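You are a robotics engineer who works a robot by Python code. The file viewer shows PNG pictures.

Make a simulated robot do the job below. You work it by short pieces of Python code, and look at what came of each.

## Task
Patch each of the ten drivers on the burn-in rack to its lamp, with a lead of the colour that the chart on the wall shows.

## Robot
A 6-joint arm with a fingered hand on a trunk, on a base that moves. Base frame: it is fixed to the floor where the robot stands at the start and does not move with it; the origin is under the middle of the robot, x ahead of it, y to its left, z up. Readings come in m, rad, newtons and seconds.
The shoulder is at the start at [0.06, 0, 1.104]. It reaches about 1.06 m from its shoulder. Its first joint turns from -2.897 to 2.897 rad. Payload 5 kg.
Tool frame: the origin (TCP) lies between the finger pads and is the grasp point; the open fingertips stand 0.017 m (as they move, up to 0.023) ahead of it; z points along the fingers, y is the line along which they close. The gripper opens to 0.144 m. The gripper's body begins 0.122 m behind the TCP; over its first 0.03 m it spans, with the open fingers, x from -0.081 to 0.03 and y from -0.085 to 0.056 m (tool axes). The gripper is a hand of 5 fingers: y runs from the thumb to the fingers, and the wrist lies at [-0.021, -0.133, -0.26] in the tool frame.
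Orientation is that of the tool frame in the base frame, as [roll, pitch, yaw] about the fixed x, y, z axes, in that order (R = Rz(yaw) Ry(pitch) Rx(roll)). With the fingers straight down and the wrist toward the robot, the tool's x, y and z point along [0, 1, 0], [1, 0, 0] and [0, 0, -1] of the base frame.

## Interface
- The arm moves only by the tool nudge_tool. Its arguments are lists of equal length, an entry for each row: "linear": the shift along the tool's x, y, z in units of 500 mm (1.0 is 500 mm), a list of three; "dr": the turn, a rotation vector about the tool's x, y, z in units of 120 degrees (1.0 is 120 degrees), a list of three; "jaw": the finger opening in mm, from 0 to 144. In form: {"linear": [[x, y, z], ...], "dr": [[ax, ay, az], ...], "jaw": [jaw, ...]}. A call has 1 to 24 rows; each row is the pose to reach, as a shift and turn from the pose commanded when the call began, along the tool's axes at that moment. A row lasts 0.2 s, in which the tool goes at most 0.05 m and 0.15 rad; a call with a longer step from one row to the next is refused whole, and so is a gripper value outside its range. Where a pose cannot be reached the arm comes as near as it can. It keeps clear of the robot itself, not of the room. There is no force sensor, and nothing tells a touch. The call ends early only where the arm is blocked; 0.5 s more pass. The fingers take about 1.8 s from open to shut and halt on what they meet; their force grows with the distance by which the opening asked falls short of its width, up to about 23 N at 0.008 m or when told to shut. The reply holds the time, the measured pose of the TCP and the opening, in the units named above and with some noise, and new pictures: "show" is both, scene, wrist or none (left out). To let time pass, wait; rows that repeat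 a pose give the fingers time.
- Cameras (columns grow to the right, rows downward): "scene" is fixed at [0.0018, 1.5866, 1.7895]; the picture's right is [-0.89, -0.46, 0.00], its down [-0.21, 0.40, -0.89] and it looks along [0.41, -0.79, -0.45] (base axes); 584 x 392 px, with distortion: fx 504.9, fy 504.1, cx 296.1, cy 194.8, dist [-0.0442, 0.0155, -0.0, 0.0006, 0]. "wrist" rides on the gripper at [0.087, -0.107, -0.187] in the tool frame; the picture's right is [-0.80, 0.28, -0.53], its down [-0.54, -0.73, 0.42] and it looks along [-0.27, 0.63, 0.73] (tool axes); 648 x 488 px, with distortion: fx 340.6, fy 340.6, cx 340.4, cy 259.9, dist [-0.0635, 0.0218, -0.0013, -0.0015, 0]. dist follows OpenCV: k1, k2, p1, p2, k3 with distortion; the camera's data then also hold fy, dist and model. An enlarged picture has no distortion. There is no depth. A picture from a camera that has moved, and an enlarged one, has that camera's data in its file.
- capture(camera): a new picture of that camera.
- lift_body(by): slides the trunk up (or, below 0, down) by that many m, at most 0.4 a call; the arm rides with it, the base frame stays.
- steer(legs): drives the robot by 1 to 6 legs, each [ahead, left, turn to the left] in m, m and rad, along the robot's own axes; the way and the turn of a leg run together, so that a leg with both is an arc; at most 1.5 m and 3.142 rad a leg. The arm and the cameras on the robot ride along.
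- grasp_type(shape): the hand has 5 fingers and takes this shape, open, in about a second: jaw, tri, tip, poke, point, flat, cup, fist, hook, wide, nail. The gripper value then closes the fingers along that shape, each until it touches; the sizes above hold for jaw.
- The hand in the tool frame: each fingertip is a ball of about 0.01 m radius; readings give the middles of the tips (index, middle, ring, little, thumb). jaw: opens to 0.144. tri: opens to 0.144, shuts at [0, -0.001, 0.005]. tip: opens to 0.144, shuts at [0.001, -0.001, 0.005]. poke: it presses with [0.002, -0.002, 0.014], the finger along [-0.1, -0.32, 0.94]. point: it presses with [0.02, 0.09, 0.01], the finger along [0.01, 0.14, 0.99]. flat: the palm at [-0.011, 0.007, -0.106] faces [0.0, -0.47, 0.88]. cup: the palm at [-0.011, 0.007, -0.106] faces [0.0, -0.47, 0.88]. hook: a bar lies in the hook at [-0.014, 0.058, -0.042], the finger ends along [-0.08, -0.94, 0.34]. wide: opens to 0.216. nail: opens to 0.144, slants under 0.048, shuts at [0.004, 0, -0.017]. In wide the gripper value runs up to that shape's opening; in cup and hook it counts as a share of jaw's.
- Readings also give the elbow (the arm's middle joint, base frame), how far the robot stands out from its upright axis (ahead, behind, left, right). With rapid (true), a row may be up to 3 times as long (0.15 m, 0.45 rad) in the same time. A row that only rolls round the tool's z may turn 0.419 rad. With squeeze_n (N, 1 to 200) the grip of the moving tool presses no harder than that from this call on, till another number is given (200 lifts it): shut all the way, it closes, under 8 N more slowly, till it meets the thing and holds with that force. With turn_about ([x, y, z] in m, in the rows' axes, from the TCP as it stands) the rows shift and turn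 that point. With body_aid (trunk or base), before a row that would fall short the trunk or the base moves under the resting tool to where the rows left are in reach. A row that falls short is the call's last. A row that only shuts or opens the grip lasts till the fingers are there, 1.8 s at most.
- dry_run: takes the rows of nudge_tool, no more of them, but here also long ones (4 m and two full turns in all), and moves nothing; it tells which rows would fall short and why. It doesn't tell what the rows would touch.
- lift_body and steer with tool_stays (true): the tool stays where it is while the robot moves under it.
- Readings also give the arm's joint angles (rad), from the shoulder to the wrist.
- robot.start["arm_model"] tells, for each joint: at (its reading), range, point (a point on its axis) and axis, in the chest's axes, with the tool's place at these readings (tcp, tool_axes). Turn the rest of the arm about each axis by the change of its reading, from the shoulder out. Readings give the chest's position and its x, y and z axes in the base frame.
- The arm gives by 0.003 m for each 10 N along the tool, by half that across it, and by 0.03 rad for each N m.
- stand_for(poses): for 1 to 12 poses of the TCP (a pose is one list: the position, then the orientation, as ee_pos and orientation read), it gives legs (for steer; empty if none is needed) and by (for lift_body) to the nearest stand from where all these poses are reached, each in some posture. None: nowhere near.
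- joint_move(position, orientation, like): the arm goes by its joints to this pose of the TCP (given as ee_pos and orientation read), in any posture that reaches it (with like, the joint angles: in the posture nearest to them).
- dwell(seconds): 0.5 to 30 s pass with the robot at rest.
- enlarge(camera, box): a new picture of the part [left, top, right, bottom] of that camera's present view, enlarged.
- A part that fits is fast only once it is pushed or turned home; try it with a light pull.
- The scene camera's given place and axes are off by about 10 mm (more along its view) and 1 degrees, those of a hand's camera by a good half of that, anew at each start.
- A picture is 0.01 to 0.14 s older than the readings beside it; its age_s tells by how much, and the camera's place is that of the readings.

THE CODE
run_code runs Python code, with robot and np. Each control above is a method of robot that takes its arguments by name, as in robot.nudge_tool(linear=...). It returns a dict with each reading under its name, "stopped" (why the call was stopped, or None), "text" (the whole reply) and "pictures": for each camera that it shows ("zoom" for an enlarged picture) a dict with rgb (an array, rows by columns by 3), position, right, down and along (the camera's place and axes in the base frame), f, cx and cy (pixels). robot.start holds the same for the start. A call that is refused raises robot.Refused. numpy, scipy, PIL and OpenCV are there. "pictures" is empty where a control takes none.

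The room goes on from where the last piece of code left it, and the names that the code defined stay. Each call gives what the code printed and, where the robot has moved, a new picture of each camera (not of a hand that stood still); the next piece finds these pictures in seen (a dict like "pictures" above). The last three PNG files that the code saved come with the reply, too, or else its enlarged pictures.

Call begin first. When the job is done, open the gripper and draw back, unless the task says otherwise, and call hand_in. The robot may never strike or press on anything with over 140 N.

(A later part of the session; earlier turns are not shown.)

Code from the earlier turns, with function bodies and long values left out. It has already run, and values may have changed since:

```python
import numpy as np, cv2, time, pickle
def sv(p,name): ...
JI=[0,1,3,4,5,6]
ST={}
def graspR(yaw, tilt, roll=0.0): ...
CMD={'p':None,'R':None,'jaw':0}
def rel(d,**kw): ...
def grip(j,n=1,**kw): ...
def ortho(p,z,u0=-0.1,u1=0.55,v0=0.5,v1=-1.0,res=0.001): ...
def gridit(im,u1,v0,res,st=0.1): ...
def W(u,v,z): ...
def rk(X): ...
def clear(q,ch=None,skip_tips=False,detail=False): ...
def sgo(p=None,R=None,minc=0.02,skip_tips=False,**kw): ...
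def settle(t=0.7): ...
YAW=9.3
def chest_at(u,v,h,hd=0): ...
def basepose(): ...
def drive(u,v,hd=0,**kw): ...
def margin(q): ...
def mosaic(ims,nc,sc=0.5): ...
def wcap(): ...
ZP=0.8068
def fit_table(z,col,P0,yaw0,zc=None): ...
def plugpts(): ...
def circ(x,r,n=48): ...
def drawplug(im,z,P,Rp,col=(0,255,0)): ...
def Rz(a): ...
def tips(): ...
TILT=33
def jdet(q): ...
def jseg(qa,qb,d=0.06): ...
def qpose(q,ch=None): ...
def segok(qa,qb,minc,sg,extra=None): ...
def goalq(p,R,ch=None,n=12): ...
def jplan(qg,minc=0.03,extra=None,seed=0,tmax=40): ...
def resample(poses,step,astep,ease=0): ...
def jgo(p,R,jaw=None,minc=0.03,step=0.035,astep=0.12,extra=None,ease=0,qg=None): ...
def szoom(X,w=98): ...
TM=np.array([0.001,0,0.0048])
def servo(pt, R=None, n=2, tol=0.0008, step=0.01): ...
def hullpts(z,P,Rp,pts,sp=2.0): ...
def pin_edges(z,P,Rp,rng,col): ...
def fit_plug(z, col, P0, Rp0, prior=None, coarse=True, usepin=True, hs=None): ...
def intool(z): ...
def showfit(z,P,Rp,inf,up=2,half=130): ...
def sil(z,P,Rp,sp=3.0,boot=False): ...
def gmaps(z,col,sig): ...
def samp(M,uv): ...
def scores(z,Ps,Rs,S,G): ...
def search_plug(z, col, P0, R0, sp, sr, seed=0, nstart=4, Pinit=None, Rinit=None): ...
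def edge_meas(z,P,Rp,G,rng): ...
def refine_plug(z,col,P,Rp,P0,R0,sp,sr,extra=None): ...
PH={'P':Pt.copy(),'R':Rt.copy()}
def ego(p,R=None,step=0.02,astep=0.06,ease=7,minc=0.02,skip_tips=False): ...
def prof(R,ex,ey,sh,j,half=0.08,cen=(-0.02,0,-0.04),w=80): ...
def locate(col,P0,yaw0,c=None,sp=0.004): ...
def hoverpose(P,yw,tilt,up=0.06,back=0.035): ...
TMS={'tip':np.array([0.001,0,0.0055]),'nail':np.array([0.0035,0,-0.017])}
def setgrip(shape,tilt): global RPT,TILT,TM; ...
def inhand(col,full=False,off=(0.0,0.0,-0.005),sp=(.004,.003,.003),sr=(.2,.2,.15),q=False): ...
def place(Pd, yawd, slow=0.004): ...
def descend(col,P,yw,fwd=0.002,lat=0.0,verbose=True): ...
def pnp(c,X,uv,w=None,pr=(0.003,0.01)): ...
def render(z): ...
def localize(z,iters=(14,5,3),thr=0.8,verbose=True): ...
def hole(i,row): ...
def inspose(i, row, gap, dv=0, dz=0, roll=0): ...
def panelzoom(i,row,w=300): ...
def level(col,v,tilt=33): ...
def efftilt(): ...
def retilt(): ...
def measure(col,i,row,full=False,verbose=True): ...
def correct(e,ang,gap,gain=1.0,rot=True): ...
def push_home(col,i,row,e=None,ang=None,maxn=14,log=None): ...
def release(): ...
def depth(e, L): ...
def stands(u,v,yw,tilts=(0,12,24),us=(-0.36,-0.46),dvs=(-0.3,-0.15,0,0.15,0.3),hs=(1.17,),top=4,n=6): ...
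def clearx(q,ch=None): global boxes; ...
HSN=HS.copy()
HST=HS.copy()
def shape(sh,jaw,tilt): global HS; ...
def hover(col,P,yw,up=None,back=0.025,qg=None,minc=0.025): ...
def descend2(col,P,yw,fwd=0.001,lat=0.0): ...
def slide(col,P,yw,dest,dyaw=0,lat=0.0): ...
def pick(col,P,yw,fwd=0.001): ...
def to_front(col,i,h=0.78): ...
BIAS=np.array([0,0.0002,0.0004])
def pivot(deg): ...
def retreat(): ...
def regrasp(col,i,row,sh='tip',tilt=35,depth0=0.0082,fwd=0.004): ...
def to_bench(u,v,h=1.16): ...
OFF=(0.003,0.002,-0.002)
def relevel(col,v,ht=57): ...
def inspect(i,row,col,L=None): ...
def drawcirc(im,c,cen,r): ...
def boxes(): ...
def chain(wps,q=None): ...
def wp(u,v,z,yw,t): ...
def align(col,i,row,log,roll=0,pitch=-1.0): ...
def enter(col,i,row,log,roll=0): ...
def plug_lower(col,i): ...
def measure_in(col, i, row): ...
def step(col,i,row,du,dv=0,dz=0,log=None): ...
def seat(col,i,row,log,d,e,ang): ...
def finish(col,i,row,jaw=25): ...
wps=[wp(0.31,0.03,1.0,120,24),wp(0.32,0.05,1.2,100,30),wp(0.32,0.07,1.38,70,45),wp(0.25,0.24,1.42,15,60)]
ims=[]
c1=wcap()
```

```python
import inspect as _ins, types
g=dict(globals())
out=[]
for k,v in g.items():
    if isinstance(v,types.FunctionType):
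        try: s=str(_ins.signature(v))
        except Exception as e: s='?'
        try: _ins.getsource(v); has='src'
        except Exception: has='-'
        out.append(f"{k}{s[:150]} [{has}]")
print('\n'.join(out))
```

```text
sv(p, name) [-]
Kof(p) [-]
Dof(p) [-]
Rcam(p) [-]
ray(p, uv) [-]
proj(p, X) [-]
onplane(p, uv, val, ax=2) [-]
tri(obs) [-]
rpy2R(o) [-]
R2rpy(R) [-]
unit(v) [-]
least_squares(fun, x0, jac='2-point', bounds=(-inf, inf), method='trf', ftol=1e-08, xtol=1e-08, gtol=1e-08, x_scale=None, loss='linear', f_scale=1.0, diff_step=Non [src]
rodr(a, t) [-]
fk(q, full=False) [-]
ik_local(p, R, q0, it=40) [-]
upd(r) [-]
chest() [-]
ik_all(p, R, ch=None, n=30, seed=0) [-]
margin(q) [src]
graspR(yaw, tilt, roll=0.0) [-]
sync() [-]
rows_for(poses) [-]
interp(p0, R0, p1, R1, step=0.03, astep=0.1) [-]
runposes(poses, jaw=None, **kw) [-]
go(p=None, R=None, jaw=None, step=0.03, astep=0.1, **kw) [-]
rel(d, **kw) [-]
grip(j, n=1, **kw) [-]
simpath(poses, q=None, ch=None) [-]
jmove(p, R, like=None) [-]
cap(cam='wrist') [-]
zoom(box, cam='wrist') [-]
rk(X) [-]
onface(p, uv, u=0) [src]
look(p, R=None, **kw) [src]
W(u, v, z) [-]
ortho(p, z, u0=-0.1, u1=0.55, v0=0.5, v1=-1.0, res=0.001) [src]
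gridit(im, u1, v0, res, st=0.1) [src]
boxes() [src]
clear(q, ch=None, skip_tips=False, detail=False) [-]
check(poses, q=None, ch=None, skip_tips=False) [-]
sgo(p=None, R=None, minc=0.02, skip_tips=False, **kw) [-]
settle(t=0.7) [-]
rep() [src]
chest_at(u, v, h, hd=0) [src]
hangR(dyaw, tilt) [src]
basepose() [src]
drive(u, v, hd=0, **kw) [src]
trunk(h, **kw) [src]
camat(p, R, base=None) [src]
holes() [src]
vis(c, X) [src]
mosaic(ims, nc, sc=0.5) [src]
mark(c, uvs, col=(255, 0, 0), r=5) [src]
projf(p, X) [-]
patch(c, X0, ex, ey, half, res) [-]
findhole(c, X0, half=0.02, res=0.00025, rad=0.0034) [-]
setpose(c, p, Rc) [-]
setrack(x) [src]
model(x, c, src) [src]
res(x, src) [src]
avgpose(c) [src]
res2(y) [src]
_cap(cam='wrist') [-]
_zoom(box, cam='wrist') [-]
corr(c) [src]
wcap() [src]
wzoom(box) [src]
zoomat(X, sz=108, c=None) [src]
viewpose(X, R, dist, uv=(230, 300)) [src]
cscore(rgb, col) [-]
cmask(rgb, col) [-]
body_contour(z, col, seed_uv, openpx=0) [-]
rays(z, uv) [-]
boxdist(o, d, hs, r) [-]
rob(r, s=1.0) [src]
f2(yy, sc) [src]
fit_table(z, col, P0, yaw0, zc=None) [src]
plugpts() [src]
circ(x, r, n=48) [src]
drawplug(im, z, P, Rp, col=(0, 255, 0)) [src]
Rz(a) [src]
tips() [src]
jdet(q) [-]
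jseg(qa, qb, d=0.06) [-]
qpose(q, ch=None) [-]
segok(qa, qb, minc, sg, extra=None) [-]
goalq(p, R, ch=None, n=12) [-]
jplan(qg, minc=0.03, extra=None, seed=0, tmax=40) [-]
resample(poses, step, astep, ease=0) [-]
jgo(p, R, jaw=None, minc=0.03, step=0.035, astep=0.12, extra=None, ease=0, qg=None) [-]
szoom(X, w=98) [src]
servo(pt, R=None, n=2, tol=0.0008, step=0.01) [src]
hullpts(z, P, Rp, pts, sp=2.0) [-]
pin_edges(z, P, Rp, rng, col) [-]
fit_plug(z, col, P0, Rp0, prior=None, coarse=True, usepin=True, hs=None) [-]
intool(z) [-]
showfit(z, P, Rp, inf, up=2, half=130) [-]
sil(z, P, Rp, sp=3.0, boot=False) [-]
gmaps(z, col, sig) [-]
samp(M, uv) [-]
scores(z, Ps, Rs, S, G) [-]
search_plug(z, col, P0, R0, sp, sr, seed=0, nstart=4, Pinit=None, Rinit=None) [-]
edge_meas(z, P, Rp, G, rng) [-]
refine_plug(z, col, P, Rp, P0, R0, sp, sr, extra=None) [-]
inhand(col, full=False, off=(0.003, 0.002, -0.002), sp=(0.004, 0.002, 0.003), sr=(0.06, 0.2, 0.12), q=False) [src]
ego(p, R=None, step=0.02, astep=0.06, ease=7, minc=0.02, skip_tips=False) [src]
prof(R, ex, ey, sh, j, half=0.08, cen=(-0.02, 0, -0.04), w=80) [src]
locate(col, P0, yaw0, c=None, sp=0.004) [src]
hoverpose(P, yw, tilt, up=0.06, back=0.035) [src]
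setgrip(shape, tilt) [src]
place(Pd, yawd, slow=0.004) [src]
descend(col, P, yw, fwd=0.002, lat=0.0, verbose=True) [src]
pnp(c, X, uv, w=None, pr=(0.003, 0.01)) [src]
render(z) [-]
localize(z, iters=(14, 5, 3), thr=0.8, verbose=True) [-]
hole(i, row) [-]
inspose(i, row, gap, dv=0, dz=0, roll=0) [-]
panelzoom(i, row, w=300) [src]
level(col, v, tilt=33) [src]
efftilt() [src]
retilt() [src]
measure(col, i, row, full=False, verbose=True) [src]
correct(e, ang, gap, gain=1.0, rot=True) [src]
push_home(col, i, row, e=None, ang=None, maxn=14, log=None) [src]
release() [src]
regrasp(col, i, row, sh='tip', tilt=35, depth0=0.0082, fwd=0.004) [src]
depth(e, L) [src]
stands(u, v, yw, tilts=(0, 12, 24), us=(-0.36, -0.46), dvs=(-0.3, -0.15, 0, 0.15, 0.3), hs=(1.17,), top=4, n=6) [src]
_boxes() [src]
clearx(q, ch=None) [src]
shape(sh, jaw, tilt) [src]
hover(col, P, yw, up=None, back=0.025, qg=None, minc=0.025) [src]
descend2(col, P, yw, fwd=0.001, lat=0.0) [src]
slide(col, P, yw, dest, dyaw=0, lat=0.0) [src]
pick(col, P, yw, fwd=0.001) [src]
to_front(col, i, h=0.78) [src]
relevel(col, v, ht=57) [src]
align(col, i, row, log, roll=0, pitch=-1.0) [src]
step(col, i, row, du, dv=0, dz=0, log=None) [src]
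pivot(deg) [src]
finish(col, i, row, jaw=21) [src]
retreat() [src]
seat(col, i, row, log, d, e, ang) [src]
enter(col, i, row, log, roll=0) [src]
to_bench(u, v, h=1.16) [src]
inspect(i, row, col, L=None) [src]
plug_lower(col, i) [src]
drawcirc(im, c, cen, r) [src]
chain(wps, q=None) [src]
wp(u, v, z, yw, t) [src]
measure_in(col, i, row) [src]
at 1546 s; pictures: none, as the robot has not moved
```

```python
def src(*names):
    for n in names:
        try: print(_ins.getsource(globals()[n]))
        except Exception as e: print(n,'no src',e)
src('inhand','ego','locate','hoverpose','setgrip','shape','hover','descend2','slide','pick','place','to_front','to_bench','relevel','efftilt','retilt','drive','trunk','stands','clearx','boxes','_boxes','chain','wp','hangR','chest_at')
```

```text
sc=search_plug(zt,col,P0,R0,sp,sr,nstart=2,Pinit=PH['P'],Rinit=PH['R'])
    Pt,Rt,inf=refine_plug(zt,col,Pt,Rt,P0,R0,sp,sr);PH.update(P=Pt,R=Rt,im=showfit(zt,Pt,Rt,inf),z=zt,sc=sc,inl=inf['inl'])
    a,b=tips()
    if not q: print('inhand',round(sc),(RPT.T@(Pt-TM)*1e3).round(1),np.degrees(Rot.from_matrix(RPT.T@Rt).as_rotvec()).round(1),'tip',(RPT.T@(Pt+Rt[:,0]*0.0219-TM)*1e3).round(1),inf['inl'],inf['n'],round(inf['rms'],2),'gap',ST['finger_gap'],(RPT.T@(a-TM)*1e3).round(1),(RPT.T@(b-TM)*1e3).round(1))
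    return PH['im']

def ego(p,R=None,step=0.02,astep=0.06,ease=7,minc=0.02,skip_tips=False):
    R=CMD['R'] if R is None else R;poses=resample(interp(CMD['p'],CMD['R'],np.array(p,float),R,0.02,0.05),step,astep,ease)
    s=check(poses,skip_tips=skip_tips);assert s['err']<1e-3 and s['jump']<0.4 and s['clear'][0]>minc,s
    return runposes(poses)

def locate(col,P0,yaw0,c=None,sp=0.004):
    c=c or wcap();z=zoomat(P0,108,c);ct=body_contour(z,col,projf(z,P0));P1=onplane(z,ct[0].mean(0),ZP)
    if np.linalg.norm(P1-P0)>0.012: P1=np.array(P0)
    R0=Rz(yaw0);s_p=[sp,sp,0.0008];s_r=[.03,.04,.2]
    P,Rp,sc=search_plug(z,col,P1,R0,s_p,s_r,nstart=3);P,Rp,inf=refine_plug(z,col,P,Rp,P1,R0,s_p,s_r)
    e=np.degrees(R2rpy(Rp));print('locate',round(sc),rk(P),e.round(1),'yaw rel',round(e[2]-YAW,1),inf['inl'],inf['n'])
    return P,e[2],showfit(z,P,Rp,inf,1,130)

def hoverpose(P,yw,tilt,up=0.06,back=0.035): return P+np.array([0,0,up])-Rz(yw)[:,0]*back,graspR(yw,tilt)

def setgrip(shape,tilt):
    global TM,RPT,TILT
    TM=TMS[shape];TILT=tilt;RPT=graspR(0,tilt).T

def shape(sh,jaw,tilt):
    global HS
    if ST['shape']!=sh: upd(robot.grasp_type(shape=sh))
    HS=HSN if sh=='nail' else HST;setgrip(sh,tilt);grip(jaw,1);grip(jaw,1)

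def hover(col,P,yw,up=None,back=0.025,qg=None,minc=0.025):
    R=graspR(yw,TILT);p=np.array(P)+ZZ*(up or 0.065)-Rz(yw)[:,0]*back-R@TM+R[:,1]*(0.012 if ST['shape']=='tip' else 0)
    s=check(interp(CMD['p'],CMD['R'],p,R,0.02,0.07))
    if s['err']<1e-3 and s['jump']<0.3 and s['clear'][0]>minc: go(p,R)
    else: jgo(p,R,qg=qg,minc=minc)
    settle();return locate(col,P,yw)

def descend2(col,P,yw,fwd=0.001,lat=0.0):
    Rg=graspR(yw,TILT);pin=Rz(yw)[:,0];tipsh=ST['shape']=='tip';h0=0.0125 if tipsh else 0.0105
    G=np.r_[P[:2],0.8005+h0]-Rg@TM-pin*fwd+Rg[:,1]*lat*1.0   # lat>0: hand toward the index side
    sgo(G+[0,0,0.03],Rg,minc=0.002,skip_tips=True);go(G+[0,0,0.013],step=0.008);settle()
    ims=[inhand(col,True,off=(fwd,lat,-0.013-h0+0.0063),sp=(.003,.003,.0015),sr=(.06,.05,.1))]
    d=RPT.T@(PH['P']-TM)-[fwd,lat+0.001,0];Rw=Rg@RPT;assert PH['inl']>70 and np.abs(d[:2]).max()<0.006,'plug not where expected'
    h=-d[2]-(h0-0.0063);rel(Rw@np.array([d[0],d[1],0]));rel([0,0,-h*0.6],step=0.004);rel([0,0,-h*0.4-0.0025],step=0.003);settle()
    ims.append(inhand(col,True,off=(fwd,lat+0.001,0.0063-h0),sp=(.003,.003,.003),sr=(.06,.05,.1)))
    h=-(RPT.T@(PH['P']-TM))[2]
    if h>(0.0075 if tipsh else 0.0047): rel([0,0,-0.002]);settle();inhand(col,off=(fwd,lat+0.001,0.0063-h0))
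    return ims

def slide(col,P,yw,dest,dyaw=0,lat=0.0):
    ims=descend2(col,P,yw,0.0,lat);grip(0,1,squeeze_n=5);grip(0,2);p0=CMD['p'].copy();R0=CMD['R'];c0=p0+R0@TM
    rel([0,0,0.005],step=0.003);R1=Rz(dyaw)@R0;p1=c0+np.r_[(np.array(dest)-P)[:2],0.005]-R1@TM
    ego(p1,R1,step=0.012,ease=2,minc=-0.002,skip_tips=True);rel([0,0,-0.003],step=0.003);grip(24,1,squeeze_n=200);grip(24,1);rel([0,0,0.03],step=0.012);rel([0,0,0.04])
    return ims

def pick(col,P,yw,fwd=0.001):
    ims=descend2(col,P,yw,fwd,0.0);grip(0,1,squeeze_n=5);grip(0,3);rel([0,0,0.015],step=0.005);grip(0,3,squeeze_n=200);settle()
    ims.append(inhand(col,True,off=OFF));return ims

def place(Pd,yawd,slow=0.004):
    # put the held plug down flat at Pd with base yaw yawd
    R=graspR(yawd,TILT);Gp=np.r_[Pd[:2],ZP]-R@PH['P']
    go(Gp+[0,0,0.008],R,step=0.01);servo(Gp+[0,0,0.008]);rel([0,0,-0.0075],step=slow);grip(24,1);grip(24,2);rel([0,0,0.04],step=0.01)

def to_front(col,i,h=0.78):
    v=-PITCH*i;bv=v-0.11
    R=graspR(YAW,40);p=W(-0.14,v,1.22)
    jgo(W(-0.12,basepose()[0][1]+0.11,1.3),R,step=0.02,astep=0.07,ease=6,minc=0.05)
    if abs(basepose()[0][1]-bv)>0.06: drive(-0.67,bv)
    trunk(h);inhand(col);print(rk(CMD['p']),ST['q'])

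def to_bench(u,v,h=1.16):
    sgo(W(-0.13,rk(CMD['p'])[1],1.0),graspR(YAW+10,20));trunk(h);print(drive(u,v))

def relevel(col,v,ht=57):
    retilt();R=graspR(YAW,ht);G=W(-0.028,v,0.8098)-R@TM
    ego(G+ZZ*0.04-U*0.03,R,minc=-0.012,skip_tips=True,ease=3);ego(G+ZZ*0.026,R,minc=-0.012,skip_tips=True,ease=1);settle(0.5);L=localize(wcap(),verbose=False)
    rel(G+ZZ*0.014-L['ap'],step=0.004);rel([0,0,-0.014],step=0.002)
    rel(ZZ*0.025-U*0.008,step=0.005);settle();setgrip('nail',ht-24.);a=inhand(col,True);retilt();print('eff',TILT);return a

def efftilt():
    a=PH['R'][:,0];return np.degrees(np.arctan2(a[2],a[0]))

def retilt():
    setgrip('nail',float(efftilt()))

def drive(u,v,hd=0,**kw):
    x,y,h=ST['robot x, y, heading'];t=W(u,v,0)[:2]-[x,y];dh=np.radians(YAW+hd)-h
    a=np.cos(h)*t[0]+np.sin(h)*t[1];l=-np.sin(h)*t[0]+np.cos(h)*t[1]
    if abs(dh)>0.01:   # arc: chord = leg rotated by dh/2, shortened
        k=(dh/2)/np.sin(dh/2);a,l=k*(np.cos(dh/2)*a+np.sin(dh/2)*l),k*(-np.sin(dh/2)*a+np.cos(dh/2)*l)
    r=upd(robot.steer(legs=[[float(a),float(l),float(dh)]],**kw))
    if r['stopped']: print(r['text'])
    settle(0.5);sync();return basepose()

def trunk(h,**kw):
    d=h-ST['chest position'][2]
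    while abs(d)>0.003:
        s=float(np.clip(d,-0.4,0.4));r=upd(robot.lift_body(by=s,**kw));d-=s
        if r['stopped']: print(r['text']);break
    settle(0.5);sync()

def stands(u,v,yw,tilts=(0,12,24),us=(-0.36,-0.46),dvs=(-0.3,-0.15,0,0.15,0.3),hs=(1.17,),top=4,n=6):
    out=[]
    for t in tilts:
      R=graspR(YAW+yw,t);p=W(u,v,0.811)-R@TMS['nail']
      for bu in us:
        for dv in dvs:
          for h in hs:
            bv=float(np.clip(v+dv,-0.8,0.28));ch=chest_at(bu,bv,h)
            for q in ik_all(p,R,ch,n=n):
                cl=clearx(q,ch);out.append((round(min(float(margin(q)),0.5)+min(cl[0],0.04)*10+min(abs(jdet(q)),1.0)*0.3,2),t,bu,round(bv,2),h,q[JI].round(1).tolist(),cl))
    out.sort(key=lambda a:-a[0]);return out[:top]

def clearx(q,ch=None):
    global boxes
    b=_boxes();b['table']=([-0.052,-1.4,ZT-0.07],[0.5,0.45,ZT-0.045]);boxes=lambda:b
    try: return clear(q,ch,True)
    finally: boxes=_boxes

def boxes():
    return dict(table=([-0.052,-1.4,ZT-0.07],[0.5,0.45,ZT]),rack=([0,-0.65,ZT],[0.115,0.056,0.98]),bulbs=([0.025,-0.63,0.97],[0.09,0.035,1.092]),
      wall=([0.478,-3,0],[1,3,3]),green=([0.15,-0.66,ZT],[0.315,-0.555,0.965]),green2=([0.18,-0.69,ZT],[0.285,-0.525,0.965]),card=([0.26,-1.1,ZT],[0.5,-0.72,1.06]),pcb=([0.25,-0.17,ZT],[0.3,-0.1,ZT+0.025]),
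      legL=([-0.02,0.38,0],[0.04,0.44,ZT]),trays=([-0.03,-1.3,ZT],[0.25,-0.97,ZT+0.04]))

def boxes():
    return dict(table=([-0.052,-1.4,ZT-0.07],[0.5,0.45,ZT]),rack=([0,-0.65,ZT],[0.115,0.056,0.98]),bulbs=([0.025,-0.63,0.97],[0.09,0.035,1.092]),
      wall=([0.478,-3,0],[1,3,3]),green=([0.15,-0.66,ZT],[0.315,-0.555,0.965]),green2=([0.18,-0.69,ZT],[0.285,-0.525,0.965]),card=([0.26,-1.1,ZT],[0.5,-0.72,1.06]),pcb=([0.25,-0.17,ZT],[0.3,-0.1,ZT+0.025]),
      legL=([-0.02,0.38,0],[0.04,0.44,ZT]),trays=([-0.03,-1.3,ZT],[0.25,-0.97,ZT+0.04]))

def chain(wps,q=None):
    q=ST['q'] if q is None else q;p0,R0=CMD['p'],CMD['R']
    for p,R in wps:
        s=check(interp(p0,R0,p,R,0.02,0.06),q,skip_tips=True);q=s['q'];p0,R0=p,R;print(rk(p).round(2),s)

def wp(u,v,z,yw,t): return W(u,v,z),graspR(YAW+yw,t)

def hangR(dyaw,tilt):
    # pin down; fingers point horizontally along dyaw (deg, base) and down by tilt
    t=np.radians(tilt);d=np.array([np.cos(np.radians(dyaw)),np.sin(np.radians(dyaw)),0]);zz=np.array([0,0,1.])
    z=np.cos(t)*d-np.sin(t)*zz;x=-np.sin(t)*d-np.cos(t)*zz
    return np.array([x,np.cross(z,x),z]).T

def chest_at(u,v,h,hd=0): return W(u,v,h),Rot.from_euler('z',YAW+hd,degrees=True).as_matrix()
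at 1546 s; pictures: none, as the robot has not moved
```

```python
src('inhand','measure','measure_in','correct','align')
print(TMS,OFF,BIAS,TILT,rk(CMD['p']),ST['q'],basepose())
c=wcap();sv(c,'a.png')
im=gridit(ortho(c,ZP,0.1,0.5,-0.1,-0.7,0.0006),0.5,-0.1,0.0006,0.05);sv(im,'b.png')
```

```text
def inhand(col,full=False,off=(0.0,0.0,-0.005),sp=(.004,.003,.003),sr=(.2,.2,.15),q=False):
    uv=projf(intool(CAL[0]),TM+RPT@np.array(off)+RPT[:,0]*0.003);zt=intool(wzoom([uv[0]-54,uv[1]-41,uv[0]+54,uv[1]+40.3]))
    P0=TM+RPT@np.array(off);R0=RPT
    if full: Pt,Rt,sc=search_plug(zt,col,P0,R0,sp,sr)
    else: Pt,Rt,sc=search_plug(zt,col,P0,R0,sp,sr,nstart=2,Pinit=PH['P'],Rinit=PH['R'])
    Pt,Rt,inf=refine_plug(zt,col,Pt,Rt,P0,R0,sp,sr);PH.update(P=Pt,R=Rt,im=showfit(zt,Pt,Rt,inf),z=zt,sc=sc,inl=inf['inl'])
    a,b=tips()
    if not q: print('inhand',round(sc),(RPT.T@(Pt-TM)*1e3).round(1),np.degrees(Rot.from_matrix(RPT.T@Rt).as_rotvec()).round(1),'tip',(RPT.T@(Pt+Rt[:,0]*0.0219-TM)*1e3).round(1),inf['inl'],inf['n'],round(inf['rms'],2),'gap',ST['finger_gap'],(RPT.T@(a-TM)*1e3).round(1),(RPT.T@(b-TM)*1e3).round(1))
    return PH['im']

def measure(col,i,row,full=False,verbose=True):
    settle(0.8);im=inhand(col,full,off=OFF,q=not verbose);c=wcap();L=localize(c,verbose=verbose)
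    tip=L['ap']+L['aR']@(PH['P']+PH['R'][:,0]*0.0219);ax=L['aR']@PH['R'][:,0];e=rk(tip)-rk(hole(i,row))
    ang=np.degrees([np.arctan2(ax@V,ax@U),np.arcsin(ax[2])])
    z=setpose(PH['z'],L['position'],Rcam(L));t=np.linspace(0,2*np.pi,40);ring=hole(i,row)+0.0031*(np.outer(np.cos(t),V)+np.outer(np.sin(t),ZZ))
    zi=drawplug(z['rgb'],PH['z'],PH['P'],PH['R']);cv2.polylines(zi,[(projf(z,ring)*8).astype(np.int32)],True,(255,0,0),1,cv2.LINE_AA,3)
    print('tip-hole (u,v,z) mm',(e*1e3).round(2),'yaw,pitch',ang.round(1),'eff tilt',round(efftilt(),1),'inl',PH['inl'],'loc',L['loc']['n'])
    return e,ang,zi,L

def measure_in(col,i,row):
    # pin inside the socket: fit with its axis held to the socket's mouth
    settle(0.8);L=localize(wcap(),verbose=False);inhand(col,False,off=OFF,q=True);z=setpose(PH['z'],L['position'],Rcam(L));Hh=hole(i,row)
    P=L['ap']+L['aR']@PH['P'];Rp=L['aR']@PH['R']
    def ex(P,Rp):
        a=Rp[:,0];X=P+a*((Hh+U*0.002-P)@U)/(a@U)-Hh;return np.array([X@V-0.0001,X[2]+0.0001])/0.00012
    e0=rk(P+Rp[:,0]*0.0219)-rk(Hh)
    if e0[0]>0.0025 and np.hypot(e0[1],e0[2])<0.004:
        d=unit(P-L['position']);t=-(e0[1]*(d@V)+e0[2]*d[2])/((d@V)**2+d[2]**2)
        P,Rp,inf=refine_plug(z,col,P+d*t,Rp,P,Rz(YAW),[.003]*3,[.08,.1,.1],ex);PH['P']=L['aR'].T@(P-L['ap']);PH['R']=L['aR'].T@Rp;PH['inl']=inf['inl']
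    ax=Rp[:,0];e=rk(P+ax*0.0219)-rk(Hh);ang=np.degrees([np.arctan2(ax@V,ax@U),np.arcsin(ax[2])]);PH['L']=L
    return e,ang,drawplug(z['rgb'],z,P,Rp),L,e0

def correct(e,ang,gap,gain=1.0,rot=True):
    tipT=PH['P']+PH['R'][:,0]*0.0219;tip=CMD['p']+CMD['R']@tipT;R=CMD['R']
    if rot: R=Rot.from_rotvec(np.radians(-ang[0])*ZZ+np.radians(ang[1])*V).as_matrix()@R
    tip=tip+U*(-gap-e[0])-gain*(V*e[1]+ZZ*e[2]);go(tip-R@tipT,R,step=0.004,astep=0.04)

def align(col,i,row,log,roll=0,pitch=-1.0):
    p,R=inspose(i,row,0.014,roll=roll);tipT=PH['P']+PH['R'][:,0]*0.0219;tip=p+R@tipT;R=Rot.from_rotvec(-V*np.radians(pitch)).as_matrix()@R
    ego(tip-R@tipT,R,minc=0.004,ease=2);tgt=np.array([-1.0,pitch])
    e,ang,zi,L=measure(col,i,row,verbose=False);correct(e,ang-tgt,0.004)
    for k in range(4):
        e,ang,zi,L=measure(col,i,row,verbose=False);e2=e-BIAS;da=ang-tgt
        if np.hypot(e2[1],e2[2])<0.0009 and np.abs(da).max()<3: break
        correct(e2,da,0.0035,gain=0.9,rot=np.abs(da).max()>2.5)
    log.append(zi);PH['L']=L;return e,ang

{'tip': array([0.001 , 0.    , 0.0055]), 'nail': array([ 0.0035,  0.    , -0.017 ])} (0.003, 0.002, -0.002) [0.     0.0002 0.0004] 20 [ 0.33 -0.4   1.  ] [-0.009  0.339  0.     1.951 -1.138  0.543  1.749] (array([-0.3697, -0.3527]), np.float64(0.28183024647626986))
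at 1546 s; pictures: a.png, b.png
```

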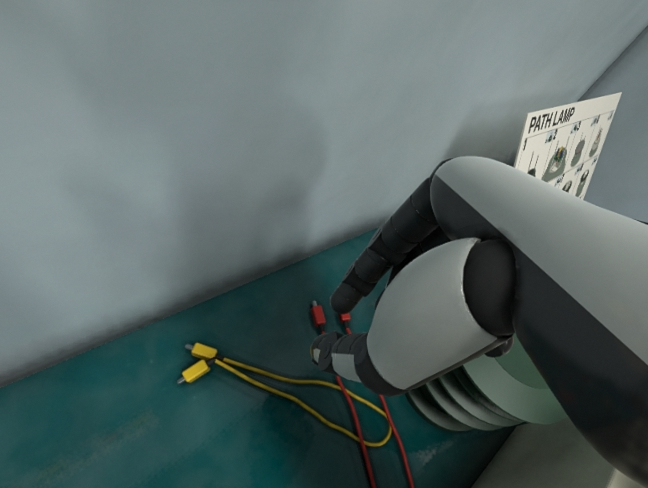

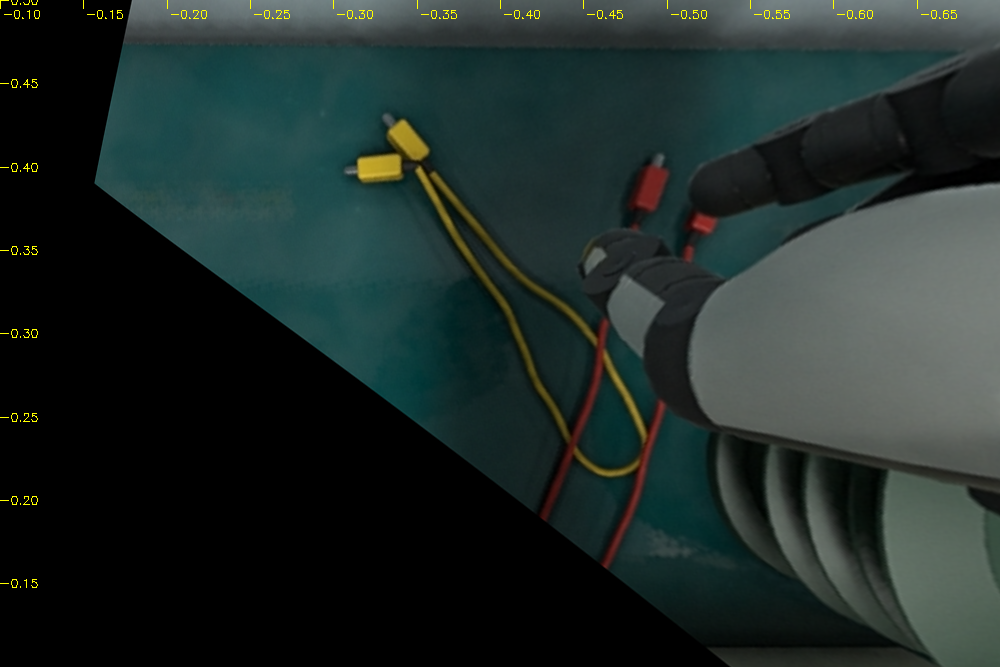

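```python
print(HST.round(3)); print(HSN.round(3))
Ya,ywa,ima=locate('y',W(0.399,-0.328,ZP),YAW+92)
for yw in (92,75,60):
    for t in (0,10,20):
        R=graspR(YAW+yw,t);p=W(0.399,-0.321,0.813)-R@TMS['tip']
        for bv in(-0.353,-0.5,-0.65):
            ch=chest_at(-0.37,bv,1.17);s=goalq(p,R,ch,n=6)
            print(yw,t,bv,[(q[JI].round(1).tolist(),round(margin(q),2),round(jdet(q),2),clearx(q,ch)) for q in s[:1]])
sv(ima,'a.png')
```

```text
[[ 0.     0.017  0.005  0.011]
 [ 0.005  0.036 -0.015  0.012]
 [ 0.008  0.052 -0.05   0.014]
 [ 0.012  0.045 -0.095  0.018]
 [ 0.    -0.017  0.005  0.011]
 [ 0.    -0.033 -0.025  0.014]
 [ 0.    -0.045 -0.07   0.018]
 [ 0.005 -0.045 -0.105  0.026]
 [-0.017  0.03  -0.043  0.013]
 [-0.042  0.025 -0.05   0.013]
 [-0.064  0.02  -0.066  0.013]
 [-0.066  0.035 -0.11   0.016]
 [-0.03   0.04  -0.1    0.02 ]
 [-0.05  -0.01  -0.085  0.014]
 [-0.025  0.    -0.13   0.045]
 [-0.022 -0.04  -0.16   0.042]
 [-0.021 -0.08  -0.195  0.04 ]
 [ 0.087 -0.107 -0.19   0.022]
 [ 0.04  -0.09  -0.19   0.018]
 [-0.021 -0.133 -0.26   0.06 ]]
[[ 0.004  0.017 -0.017  0.011]
 [ 0.005  0.048 -0.024  0.012]
 [ 0.008  0.058 -0.05   0.014]
 [ 0.012  0.045 -0.095  0.018]
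 [ 0.004 -0.017 -0.017  0.011]
 [ 0.003 -0.05  -0.028  0.013]
 [ 0.    -0.052 -0.07   0.018]
 [ 0.005 -0.045 -0.105  0.026]
 [-0.017  0.03  -0.043  0.013]
 [-0.042  0.025 -0.05   0.013]
 [-0.064  0.02  -0.066  0.013]
 [-0.066  0.035 -0.11   0.016]
 [-0.03   0.04  -0.1    0.02 ]
 [-0.05  -0.01  -0.085  0.014]
 [-0.025  0.    -0.13   0.045]
 [-0.022 -0.04  -0.16   0.042]
 [-0.021 -0.08  -0.195  0.04 ]
 [ 0.087 -0.107 -0.19   0.022]
 [ 0.04  -0.09  -0.19   0.018]
 [-0.021 -0.133 -0.26   0.06 ]]
locate 94 [ 0.3987 -0.3274  0.8065] [  2.    1.3 103.4] yaw rel 95.0 152 171
92 0 -0.353 [([-0.0, 0.8, 1.6, 0.6, 0.0, -0.6], np.float64(0.94), np.float64(0.06), (0.0133, 'wall', 1))]
92 0 -0.5 [([-0.3, 0.9, 1.5, -1.1, 0.2, 1.2], np.float64(1.02), np.float64(0.3), (0.0133, 'wall', 1))]
92 0 -0.65 [([-0.5, 1.0, 1.3, -1.0, 0.4, 1.1], np.float64(1.05), np.float64(0.68), (0.0133, 'wall', 1))]
92 10 -0.353 [([0.1, 0.9, 1.6, 1.4, 0.2, -1.5], np.float64(0.96), np.float64(0.4), (0.0129, 'wall', 1))]
92 10 -0.5 [([-0.2, 0.9, 1.6, 1.2, 0.1, -1.0], np.float64(0.99), np.float64(0.11), (0.0129, 'wall', 1))]
92 10 -0.65 [([-0.4, 1.0, 1.4, -0.7, 0.2, 1.0], np.float64(1.08), np.float64(0.31), (0.0129, 'wall', 1))]
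92 20 -0.353 [([0.1, 0.9, 1.6, 1.4, 0.4, -1.5], np.float64(1.0), np.float64(0.74), (0.0126, 'wall', 1))]
92 20 -0.5 [([-0.1, 0.9, 1.6, 1.7, 0.3, -1.5], np.float64(0.98), np.float64(0.45), (0.0126, 'wall', 1))]
92 20 -0.65 [([-0.4, 1.0, 1.4, 1.4, 0.1, -1.0], np.float64(1.08), np.float64(0.15), (0.0126, 'wall', 1))]
75 0 -0.353 [([-0.1, 0.8, 1.6, -1.4, 0.2, 1.5], np.float64(0.94), np.float64(0.4), (0.013, 'wall', 1))]
75 0 -0.5 [([-0.3, 0.9, 1.5, -1.2, 0.4, 1.5], np.float64(1.06), np.float64(0.73), (0.013, 'wall', 1))]
75 0 -0.65 [([-0.5, 1.1, 1.2, -1.1, 0.7, 1.3], np.float64(1.0), np.float64(1.05), (0.013, 'wall', 1))]
75 10 -0.353 [([-0.0, 0.8, 1.7, -2.6, 0.0, 2.9], np.float64(0.15), np.float64(0.08), (0.0155, 'wall', 1))]
75 10 -0.5 [([-0.3, 0.9, 1.6, -1.5, 0.2, 1.9], np.float64(0.97), np.float64(0.35), (0.0155, 'wall', 1))]
75 10 -0.65 [([-0.5, 1.0, 1.4, -1.1, 0.4, 1.6], np.float64(1.07), np.float64(0.71), (0.0155, 'wall', 1))]
75 20 -0.353 [([0.1, 0.9, 1.7, 2.1, 0.2, -1.9], np.float64(0.72), np.float64(0.37), (0.018, 'wall', 1))]
75 20 -0.5 []
75 20 -0.65 [([-0.4, 1.0, 1.5, -1.6, 0.2, 2.3], np.float64(0.75), np.float64(0.35), (0.018, 'wall', 1))]
60 0 -0.353 [([-0.1, 0.9, 1.6, -1.3, 0.5, 1.6], np.float64(0.99), np.float64(0.78), (0.0165, 'wall', 1))]
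60 0 -0.5 [([-0.4, 0.9, 1.4, -1.2, 0.7, 1.5], np.float64(1.11), np.float64(1.09), (0.0165, 'wall', 1))]
60 0 -0.65 [([-0.6, 1.1, 1.1, -1.1, 0.9, 1.4], np.float64(0.93), np.float64(1.26), (0.0165, 'wall', 1))]
60 10 -0.353 [([-0.1, 0.8, 1.7, -1.6, 0.3, 2.1], np.float64(0.89), np.float64(0.42), (0.0213, 'wall', 1))]
60 10 -0.5 [([-0.3, 0.9, 1.6, -1.4, 0.4, 1.9], np.float64(1.0), np.float64(0.74), (0.0213, 'wall', 1))]
60 10 -0.65 [([-0.5, 1.0, 1.3, -1.2, 0.7, 1.7], np.float64(1.03), np.float64(1.07), (0.0213, 'wall', 1))]
60 20 -0.353 [([-0.0, 0.8, 1.8, -2.8, 0.2, -3.0], np.float64(0.04), np.float64(0.31), (0.0262, 'wall', 1))]
60 20 -0.5 [([-0.3, 0.9, 1.7, -2.0, 0.3, 2.7], np.float64(0.33), np.float64(0.48), (0.0262, 'wall', 1))]
60 20 -0.65 [([-0.5, 1.0, 1.4, -1.5, 0.5, 2.2], np.float64(0.78), np.float64(0.76), (0.0262, 'wall', 1))]
at 1546 s; pictures: a.png
```

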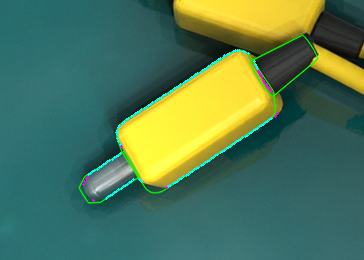

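```python
sgo(W(0.3,-0.12,1.1),graspR(YAW+35,10));print(drive(-0.37,-0.63))
shape('tip',21,0)
R=graspR(YAW+88,0)
print(chain([(W(0.37,-0.33,1.02),graspR(YAW+70,0)),(W(0.385,-0.34,0.88),R)]))
```

```text
(array([-0.3706, -0.6256]), np.float64(-0.5776064462199635))
[ 0.37 -0.33  1.02] {'q': array([-0.5387,  0.6579,  0.    ,  1.3593, -0.9438,  0.9387,  1.0411]), 'err': 0.0, 'jump': 0.06, 'margin': 0.86, 'clear': (0.0424, 'wall', 1)}
[ 0.39 -0.34  0.88] {'q': array([-0.4552,  0.8217,  0.    ,  1.4603, -0.9385,  0.4464,  1.068 ]), 'err': 0.0, 'jump': 0.07, 'margin': 1.11, 'clear': (0.0268, 'wall', 1)}
None
at 1552 s; pictures: scene, wrist
```

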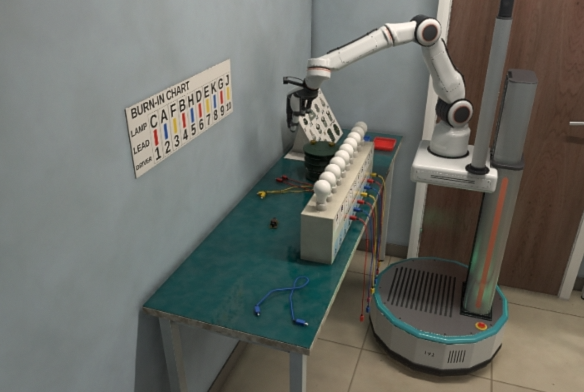

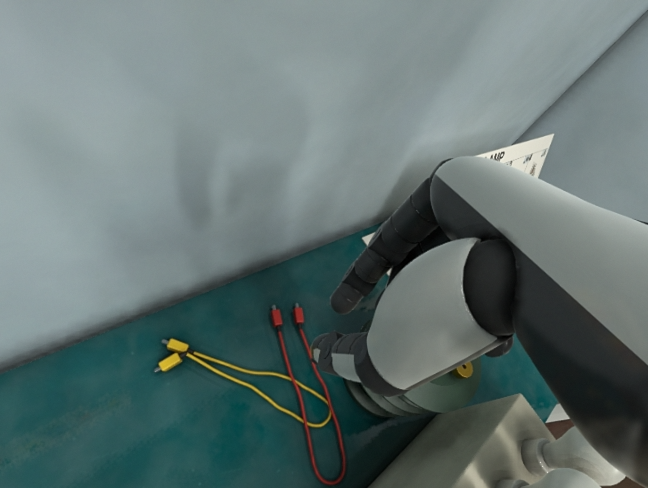

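```python
sgo(W(0.37,-0.33,1.02),graspR(YAW+70,0));sgo(W(0.385,-0.34,0.88),R);settle()
Ya,ywa,ima=locate('y',Ya,YAW+95);Yb,ywb,imb=locate('y',W(0.416,-0.345,ZP),YAW+40);sv(mosaic([ima,imb],2,1),'a.png')
```

```text
locate 107 [ 0.3998 -0.3279  0.8076] [  4.1   2.4 105.7] yaw rel 97.4 167 182
locate 94 [ 0.4143 -0.3446  0.8071] [ 0.6 -1.  48.1] yaw rel 39.8 165 173
at 1556 s; pictures: scene, wrist, a.png
```

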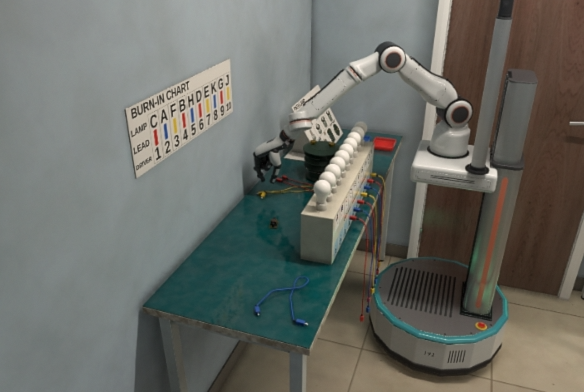

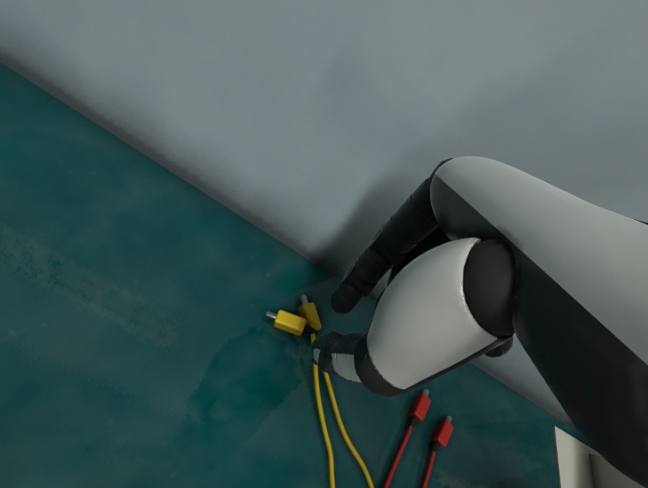

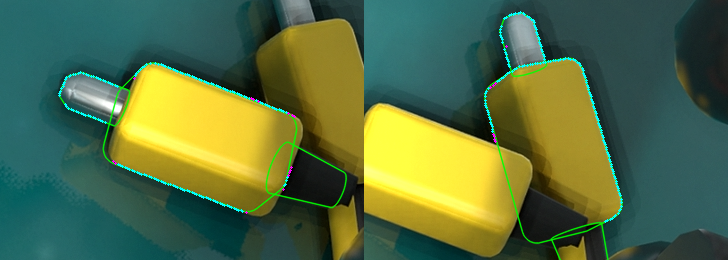

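```python
def slide(col,P,yw,dest,dyaw=0,lat=0.0,fwd=0.0):
    ims=descend2(col,P,yw,fwd,lat);grip(0,1,squeeze_n=5);grip(0,2);p0=CMD['p'].copy();R0=CMD['R'];c0=p0+R0@TM
    rel([0,0,0.005],step=0.003);R1=Rz(dyaw)@R0;p1=c0+np.r_[(np.array(dest)-P)[:2],0.005]-R1@TM
    ego(p1,R1,step=0.012,ease=2,minc=-0.002,skip_tips=True);rel([0,0,-0.003],step=0.003);grip(24,1,squeeze_n=200);grip(24,1);rel([0,0,0.03],step=0.012);rel([0,0,0.04])
    return ims
HS=HSN
for yw in (60,45,30): print(yw,stands(0.34,-0.26,yw,tilts=(24,),us=(-0.36,),dvs=(-0.45,-0.36,-0.2,0,0.15,0.3),top=3))
HS=HST
ims=slide('y',Ya,YAW+93,W(0.34,-0.262,ZP),-40,lat=-0.002,fwd=-0.006);settle();sv(mosaic(ims,2,0.7),'a.png')
```

```text
60 [(np.float64(0.66), 24, -0.36, -0.26, 1.17, [0.1, 0.8, 2.0, 0.0, -0.4, 0.8], (-0.0018, 'bulbs', 33)), (np.float64(0.63), 24, -0.36, -0.46, 1.17, [-0.3, 0.8, 1.9, 0.8, -0.4, 0.3], (-0.0053, 'bulbs', 33)), (np.float64(0.62), 24, -0.36, -0.11, 1.17, [0.4, 0.8, 1.9, -0.6, -0.4, 1.2], (-0.0066, 'bulbs', 33))]
45 [(np.float64(0.65), 24, -0.36, -0.46, 1.17, [-0.4, 0.8, 1.8, 1.4, -0.6, 0.1], (-0.0095, 'bulbs', 33)), (np.float64(0.65), 24, -0.36, -0.26, 1.17, [-0.0, 0.8, 2.0, 0.7, -0.5, 0.5], (-0.0035, 'bulbs', 33)), (np.float64(0.6), 24, -0.36, -0.11, 1.17, [0.3, 0.8, 1.9, 0.1, -0.4, 0.8], (-0.0064, 'bulbs', 33))]
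30 [(np.float64(0.73), 24, -0.36, -0.26, 1.17, [-0.1, 0.8, 2.0, 1.2, -0.6, 0.3], (0.0001, 'bulbs', 33)), (np.float64(0.68), 24, -0.36, -0.11, 1.17, [0.2, 0.8, 1.9, 0.8, -0.5, 0.4], (-0.0008, 'bulbs', 33)), (0.58, 24, -0.36, -0.62, 1.17, [-0.7, 1.1, 1.4, -1.4, 1.0, 2.5], (-0.0218, 'bulbs', 33))]
inhand 68 [ -5.3  -2.4 -17.7] [1.  2.2 5.7] tip [ 16.5  -0.2 -18.5] 113 133 0.38 gap 0.0175 [  0.  -19.3  -0.4] [-1.2 22.5 -0.1]
inhand 79 [-5.6  0.2 -1.9] [2.7 4.1 4.6] tip [16.1  2.  -3.4] 132 142 0.26 gap 0.0194 [ -0.3 -19.8  -0.3] [-1.2 22.5 -0.1]
at 1573 s; pictures: scene, wrist, a.png
```

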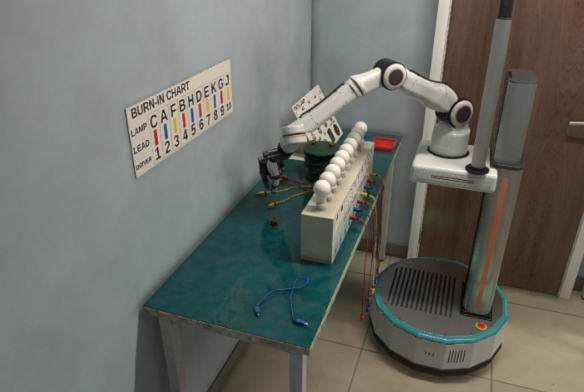

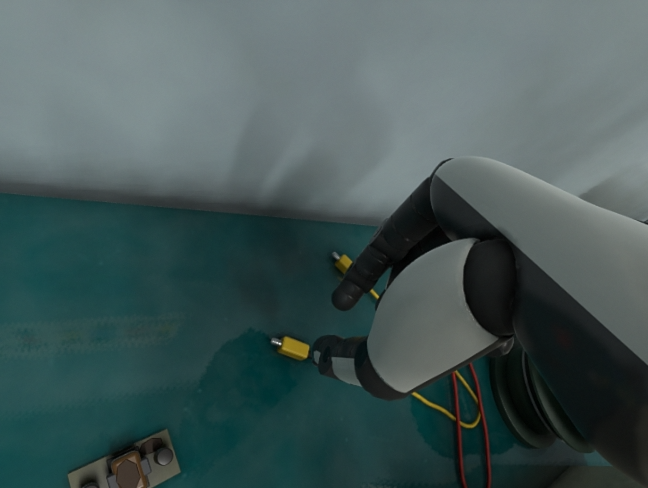

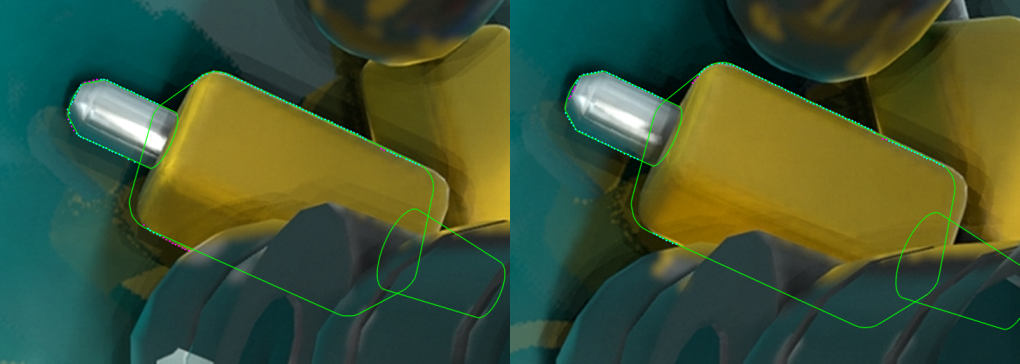

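```python
Ya,ywa,ima=locate('y',W(0.34,-0.262,ZP),YAW+56)
HS=HSN
a=rk(Ya)
for t in (12,18,24):
    print('a',t,stands(a[0],a[1],ywa-YAW,tilts=(t,),us=(-0.36,),dvs=(-0.45,-0.36,-0.2,0,0.15,0.3),hs=(1.17,1.25),top=3))
    print('b',t,stands(0.4143,-0.3446,40,tilts=(t,),us=(-0.36,),dvs=(-0.4,-0.28,-0.15,0,0.15,0.3),hs=(1.17,1.25),top=3))
HS=HST
print({k:v for k,v in ST.items() if k not in('pictures','text')})
```

```text
locate 136 [ 0.3366 -0.2595  0.8074] [ 0.3  0.7 70.1] yaw rel 61.8 230 233
a 12 [(np.float64(0.94), 12, -0.36, -0.46, 1.25, [-0.4, 1.0, 1.7, 1.3, -0.5, -0.2], (0.0229, 'bulbs', 34)), (np.float64(0.93), 12, -0.36, -0.26, 1.25, [0.0, 1.0, 1.8, 0.5, -0.4, 0.2], (0.0257, 'bulbs', 34)), (np.float64(0.89), 12, -0.36, -0.62, 1.25, [-0.6, 1.1, 1.4, -1.5, 0.6, 2.3], (0.0117, 'bulbs', 33))]
b 12 [(0.94, 12, -0.36, -0.74, 1.17, [-0.7, 1.3, 0.7, -1.1, 1.2, 1.7], (0.0143, 'wall', 1)), (0.94, 12, -0.36, -0.62, 1.17, [-0.5, 1.1, 1.2, -1.2, 0.9, 1.9], (0.0143, 'wall', 1)), (0.94, 12, -0.36, -0.62, 1.25, [-0.5, 1.3, 1.1, -1.2, 0.8, 2.0], (0.0143, 'wall', 1))]
a 18 [(np.float64(0.85), 18, -0.36, -0.26, 1.25, [0.1, 1.0, 1.9, 0.2, -0.5, 0.6], (0.016, 'bulbs', 34)), (np.float64(0.84), 18, -0.36, -0.46, 1.25, [-0.4, 1.0, 1.8, 0.9, -0.5, 0.2], (0.0137, 'bulbs', 34)), (np.float64(0.82), 18, -0.36, -0.11, 1.25, [0.4, 1.0, 1.8, -0.4, -0.4, 0.9], (0.0138, 'bulbs', 34))]
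b 18 [(0.97, 18, -0.36, -0.74, 1.17, [-0.7, 1.3, 0.9, -1.2, 1.0, 2.0], (0.017, 'wall', 1)), (0.97, 18, -0.36, -0.62, 1.17, [-0.5, 1.1, 1.3, -1.3, 0.8, 2.2], (0.017, 'wall', 1)), (0.97, 18, -0.36, -0.62, 1.25, [-0.5, 1.2, 1.2, -1.4, 0.7, 2.3], (0.017, 'wall', 1))]
a 24 [(np.float64(0.76), 24, -0.36, -0.46, 1.25, [-0.3, 1.0, 1.8, 0.6, -0.5, 0.6], (0.0036, 'bulbs', 33)), (np.float64(0.76), 24, -0.36, -0.26, 1.25, [0.1, 1.0, 1.9, -0.0, -0.6, 0.8], (0.0038, 'rack', 17)), (np.float64(0.74), 24, -0.36, -0.11, 1.25, [0.4, 1.0, 1.8, -0.5, -0.5, 1.1], (0.0014, 'bulbs', 33))]
b 24 [(1.0, 24, -0.36, -0.62, 1.17, [-0.5, 1.0, 1.4, -1.5, 0.7, 2.5], (0.0196, 'wall', 1)), (np.float64(0.96), 24, -0.36, -0.74, 1.25, [-0.7, 1.4, 0.9, -1.3, 0.8, 2.3], (0.0163, 'bulbs', 32)), (np.float64(0.95), 24, -0.36, -0.49, 1.25, [-0.3, 1.1, 1.5, 1.4, -0.5, 0.1], (0.0196, 'wall', 1))]
{'stopped': None, 't': 1572.6, 'ee_pos': [0.9103, 0.0297, 0.8893], 'orientation': [3.139, -0.001, 1.074], 'finger_gap': 0.025, 'shape': 'tip', 'fingertips': [[0.0023, 0.0222, 0.0053], [-0.0116, -0.0056, -0.0672], [-0.0354, -0.0099, -0.0792], [-0.0515, -0.0118, -0.088], [-0.0002, -0.0229, 0.0042]], 'joint angles': [-0.695, 0.962, 0.0, 1.171, -1.093, 1.157, 1.447], 'elbow': [0.5302, -0.1994, 1.3363], 'trunk travel left (down, up)': [-0.576, 0.014], 'robot x, y, heading': [0.2622, -0.4375, 0.135], 'stands out': [0.765, 0.319, 0.54, 0.319], 'chest position': [0.2625, -0.4357, 1.1662], 'chest axes': [[0.9911, 0.1334, -0.0014], [-0.1334, 0.9911, -0.0017], [0.0011, 0.0019, 1.0]], 'p': array([0.9103, 0.0297, 0.8893]), 'R': array([[ 0.4766,  0.8791,  0.0028],
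       [ 0.8791, -0.4766, -0.0004],
       [ 0.001 ,  0.0026, -1.    ]]), 'q': array([-0.695,  0.962,  0.   ,  1.171, -1.093,  1.157,  1.447]), "joints allow a turn about the tool's z of": [0.524, -0.873], 'out of reach, approached as far as the arm can': "row 14 (row 14: the arm would meet the robot's body; short by 0.011 m and 0.07 rad)"}
at 1573 s; pictures: 1756_zoom.png
```

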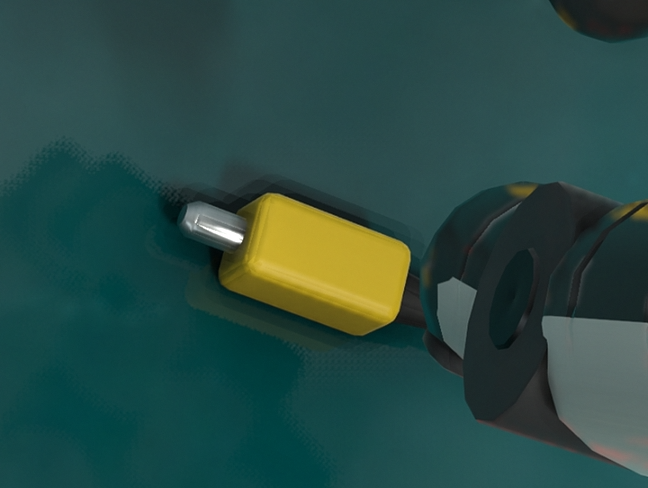

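```python
sgo(W(0.36,-0.33,0.95),graspR(YAW+45,15));shape('nail',22,24)
Yb,ywb,im=hover('y',Yb,ywb,up=0.055,minc=0.012);sv(im,'a.png');print(ST['q'],clear(ST['q']))
chain([wp(0.41,-0.345,0.80,40,24),wp(0.40,-0.2,0.9,45,24),wp(0.33,-0.24,1.15,35,30),wp(0.28,-0.32,1.42,20,50),wp(0.2,-0.4,1.62,0,70)])
```

```text
locate 145 [ 0.4135 -0.3442  0.8077] [ 0.9 -1.  49. ] yaw rel 40.6 241 253
[-0.511  0.892  0.     1.534 -1.47   0.672  2.431] (0.0392, 'bulbs', 35)
[ 0.41 -0.34  0.8 ] {'q': array([-0.5215,  1.0219,  0.    ,  1.4157, -1.4825,  0.6739,  2.4559]), 'err': 0.0, 'jump': 0.04, 'margin': 0.55, 'clear': (0.012, 'table', 0)}
[ 0.4 -0.2  0.9] {'q': array([-0.6957,  0.996 ,  0.    ,  1.1641, -1.1973,  0.8841,  2.0351]), 'err': 0.0, 'jump': 0.05, 'margin': 0.59, 'clear': (0.0231, 'table', 0)}
[ 0.33 -0.24  1.15] {'q': array([-0.7572,  0.4889,  0.    ,  1.4081, -1.1955,  1.2015,  1.9439]), 'err': 0.0, 'jump': 0.04, 'margin': 0.94, 'clear': (0.0381, 'wall', 1)}
[ 0.28 -0.32  1.42] {'q': array([-0.8144,  0.1394,  0.    ,  1.3786, -1.4521,  1.5585,  1.9915]), 'err': 0.0, 'jump': 0.03, 'margin': 0.59, 'clear': (0.1193, 'wall', 0)}
[ 0.2  -0.4   1.62] {'q': array([-0.9568,  0.0794,  0.    ,  1.1507, -2.0492,  2.1128,  1.8868]), 'err': 0.0, 'jump': 0.06, 'margin': 0.52, 'clear': (0.1925, 'wall', 0)}
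at 1580 s; pictures: scene, wrist, a.png
```

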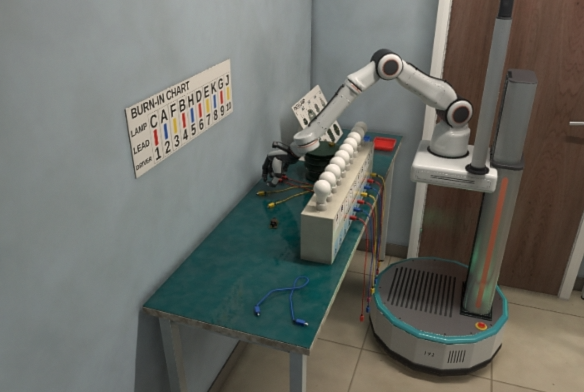

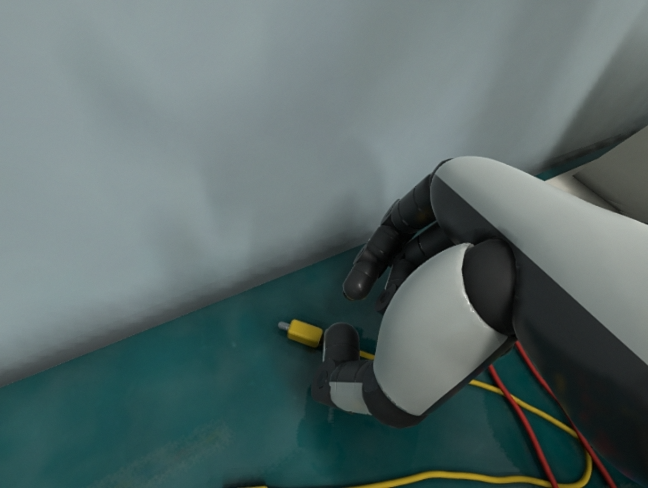

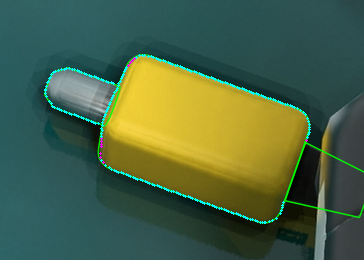

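```python
ims=pick('y',Yb,ywb,0.0015)
assert ST['finger_gap']>0.004 and PH['inl']>70
ego(*wp(0.405,-0.33,0.84,42,24),minc=0.005,skip_tips=True,ease=2);ego(*wp(0.39,-0.2,0.9,45,24),minc=0.01,skip_tips=True,ease=3);settle();ims.append(inhand('y',off=OFF));sv(mosaic(ims,2,0.7),'a.png');sv(szoom(W(0.28,-0.38,0.85),130),'b.png')
```

```text
inhand 143 [  2.2   0.5 -15.3] [ 0.2 -0.8  0.1] tip [ 24.1   0.5 -15. ] 227 242 0.17 gap 0.0224 [  0.4 -21.6  -1.4] [-1.4 22.1  0.4]
inhand 160 [ 1.6  0.6 -3.1] [ 0.6 -0.7  0.2] tip [23.5  0.7 -2.9] 250 271 0.2 gap 0.0227 [  0.4 -21.6  -1.4] [-1.4 22.1  0.4]
inhand 123 [ 1.7  1.7 -3.1] [ 0.7 -1.2  3.5] tip [23.6  3.  -2.6] 205 215 0.22 gap 0.0075 [  1.9 -12.7  -0.3] [-0.8 16.2  0.2]
inhand 128 [ 2.2  1.8 -2.9] [ 0.5 -1.7  3.3] tip [24.1  3.1 -2.3] 180 192 0.26 gap 0.0075 [  1.9 -12.7  -0.3] [-0.4 15.2  1.6]
at 1595 s; pictures: scene, wrist, a.png, b.png
```

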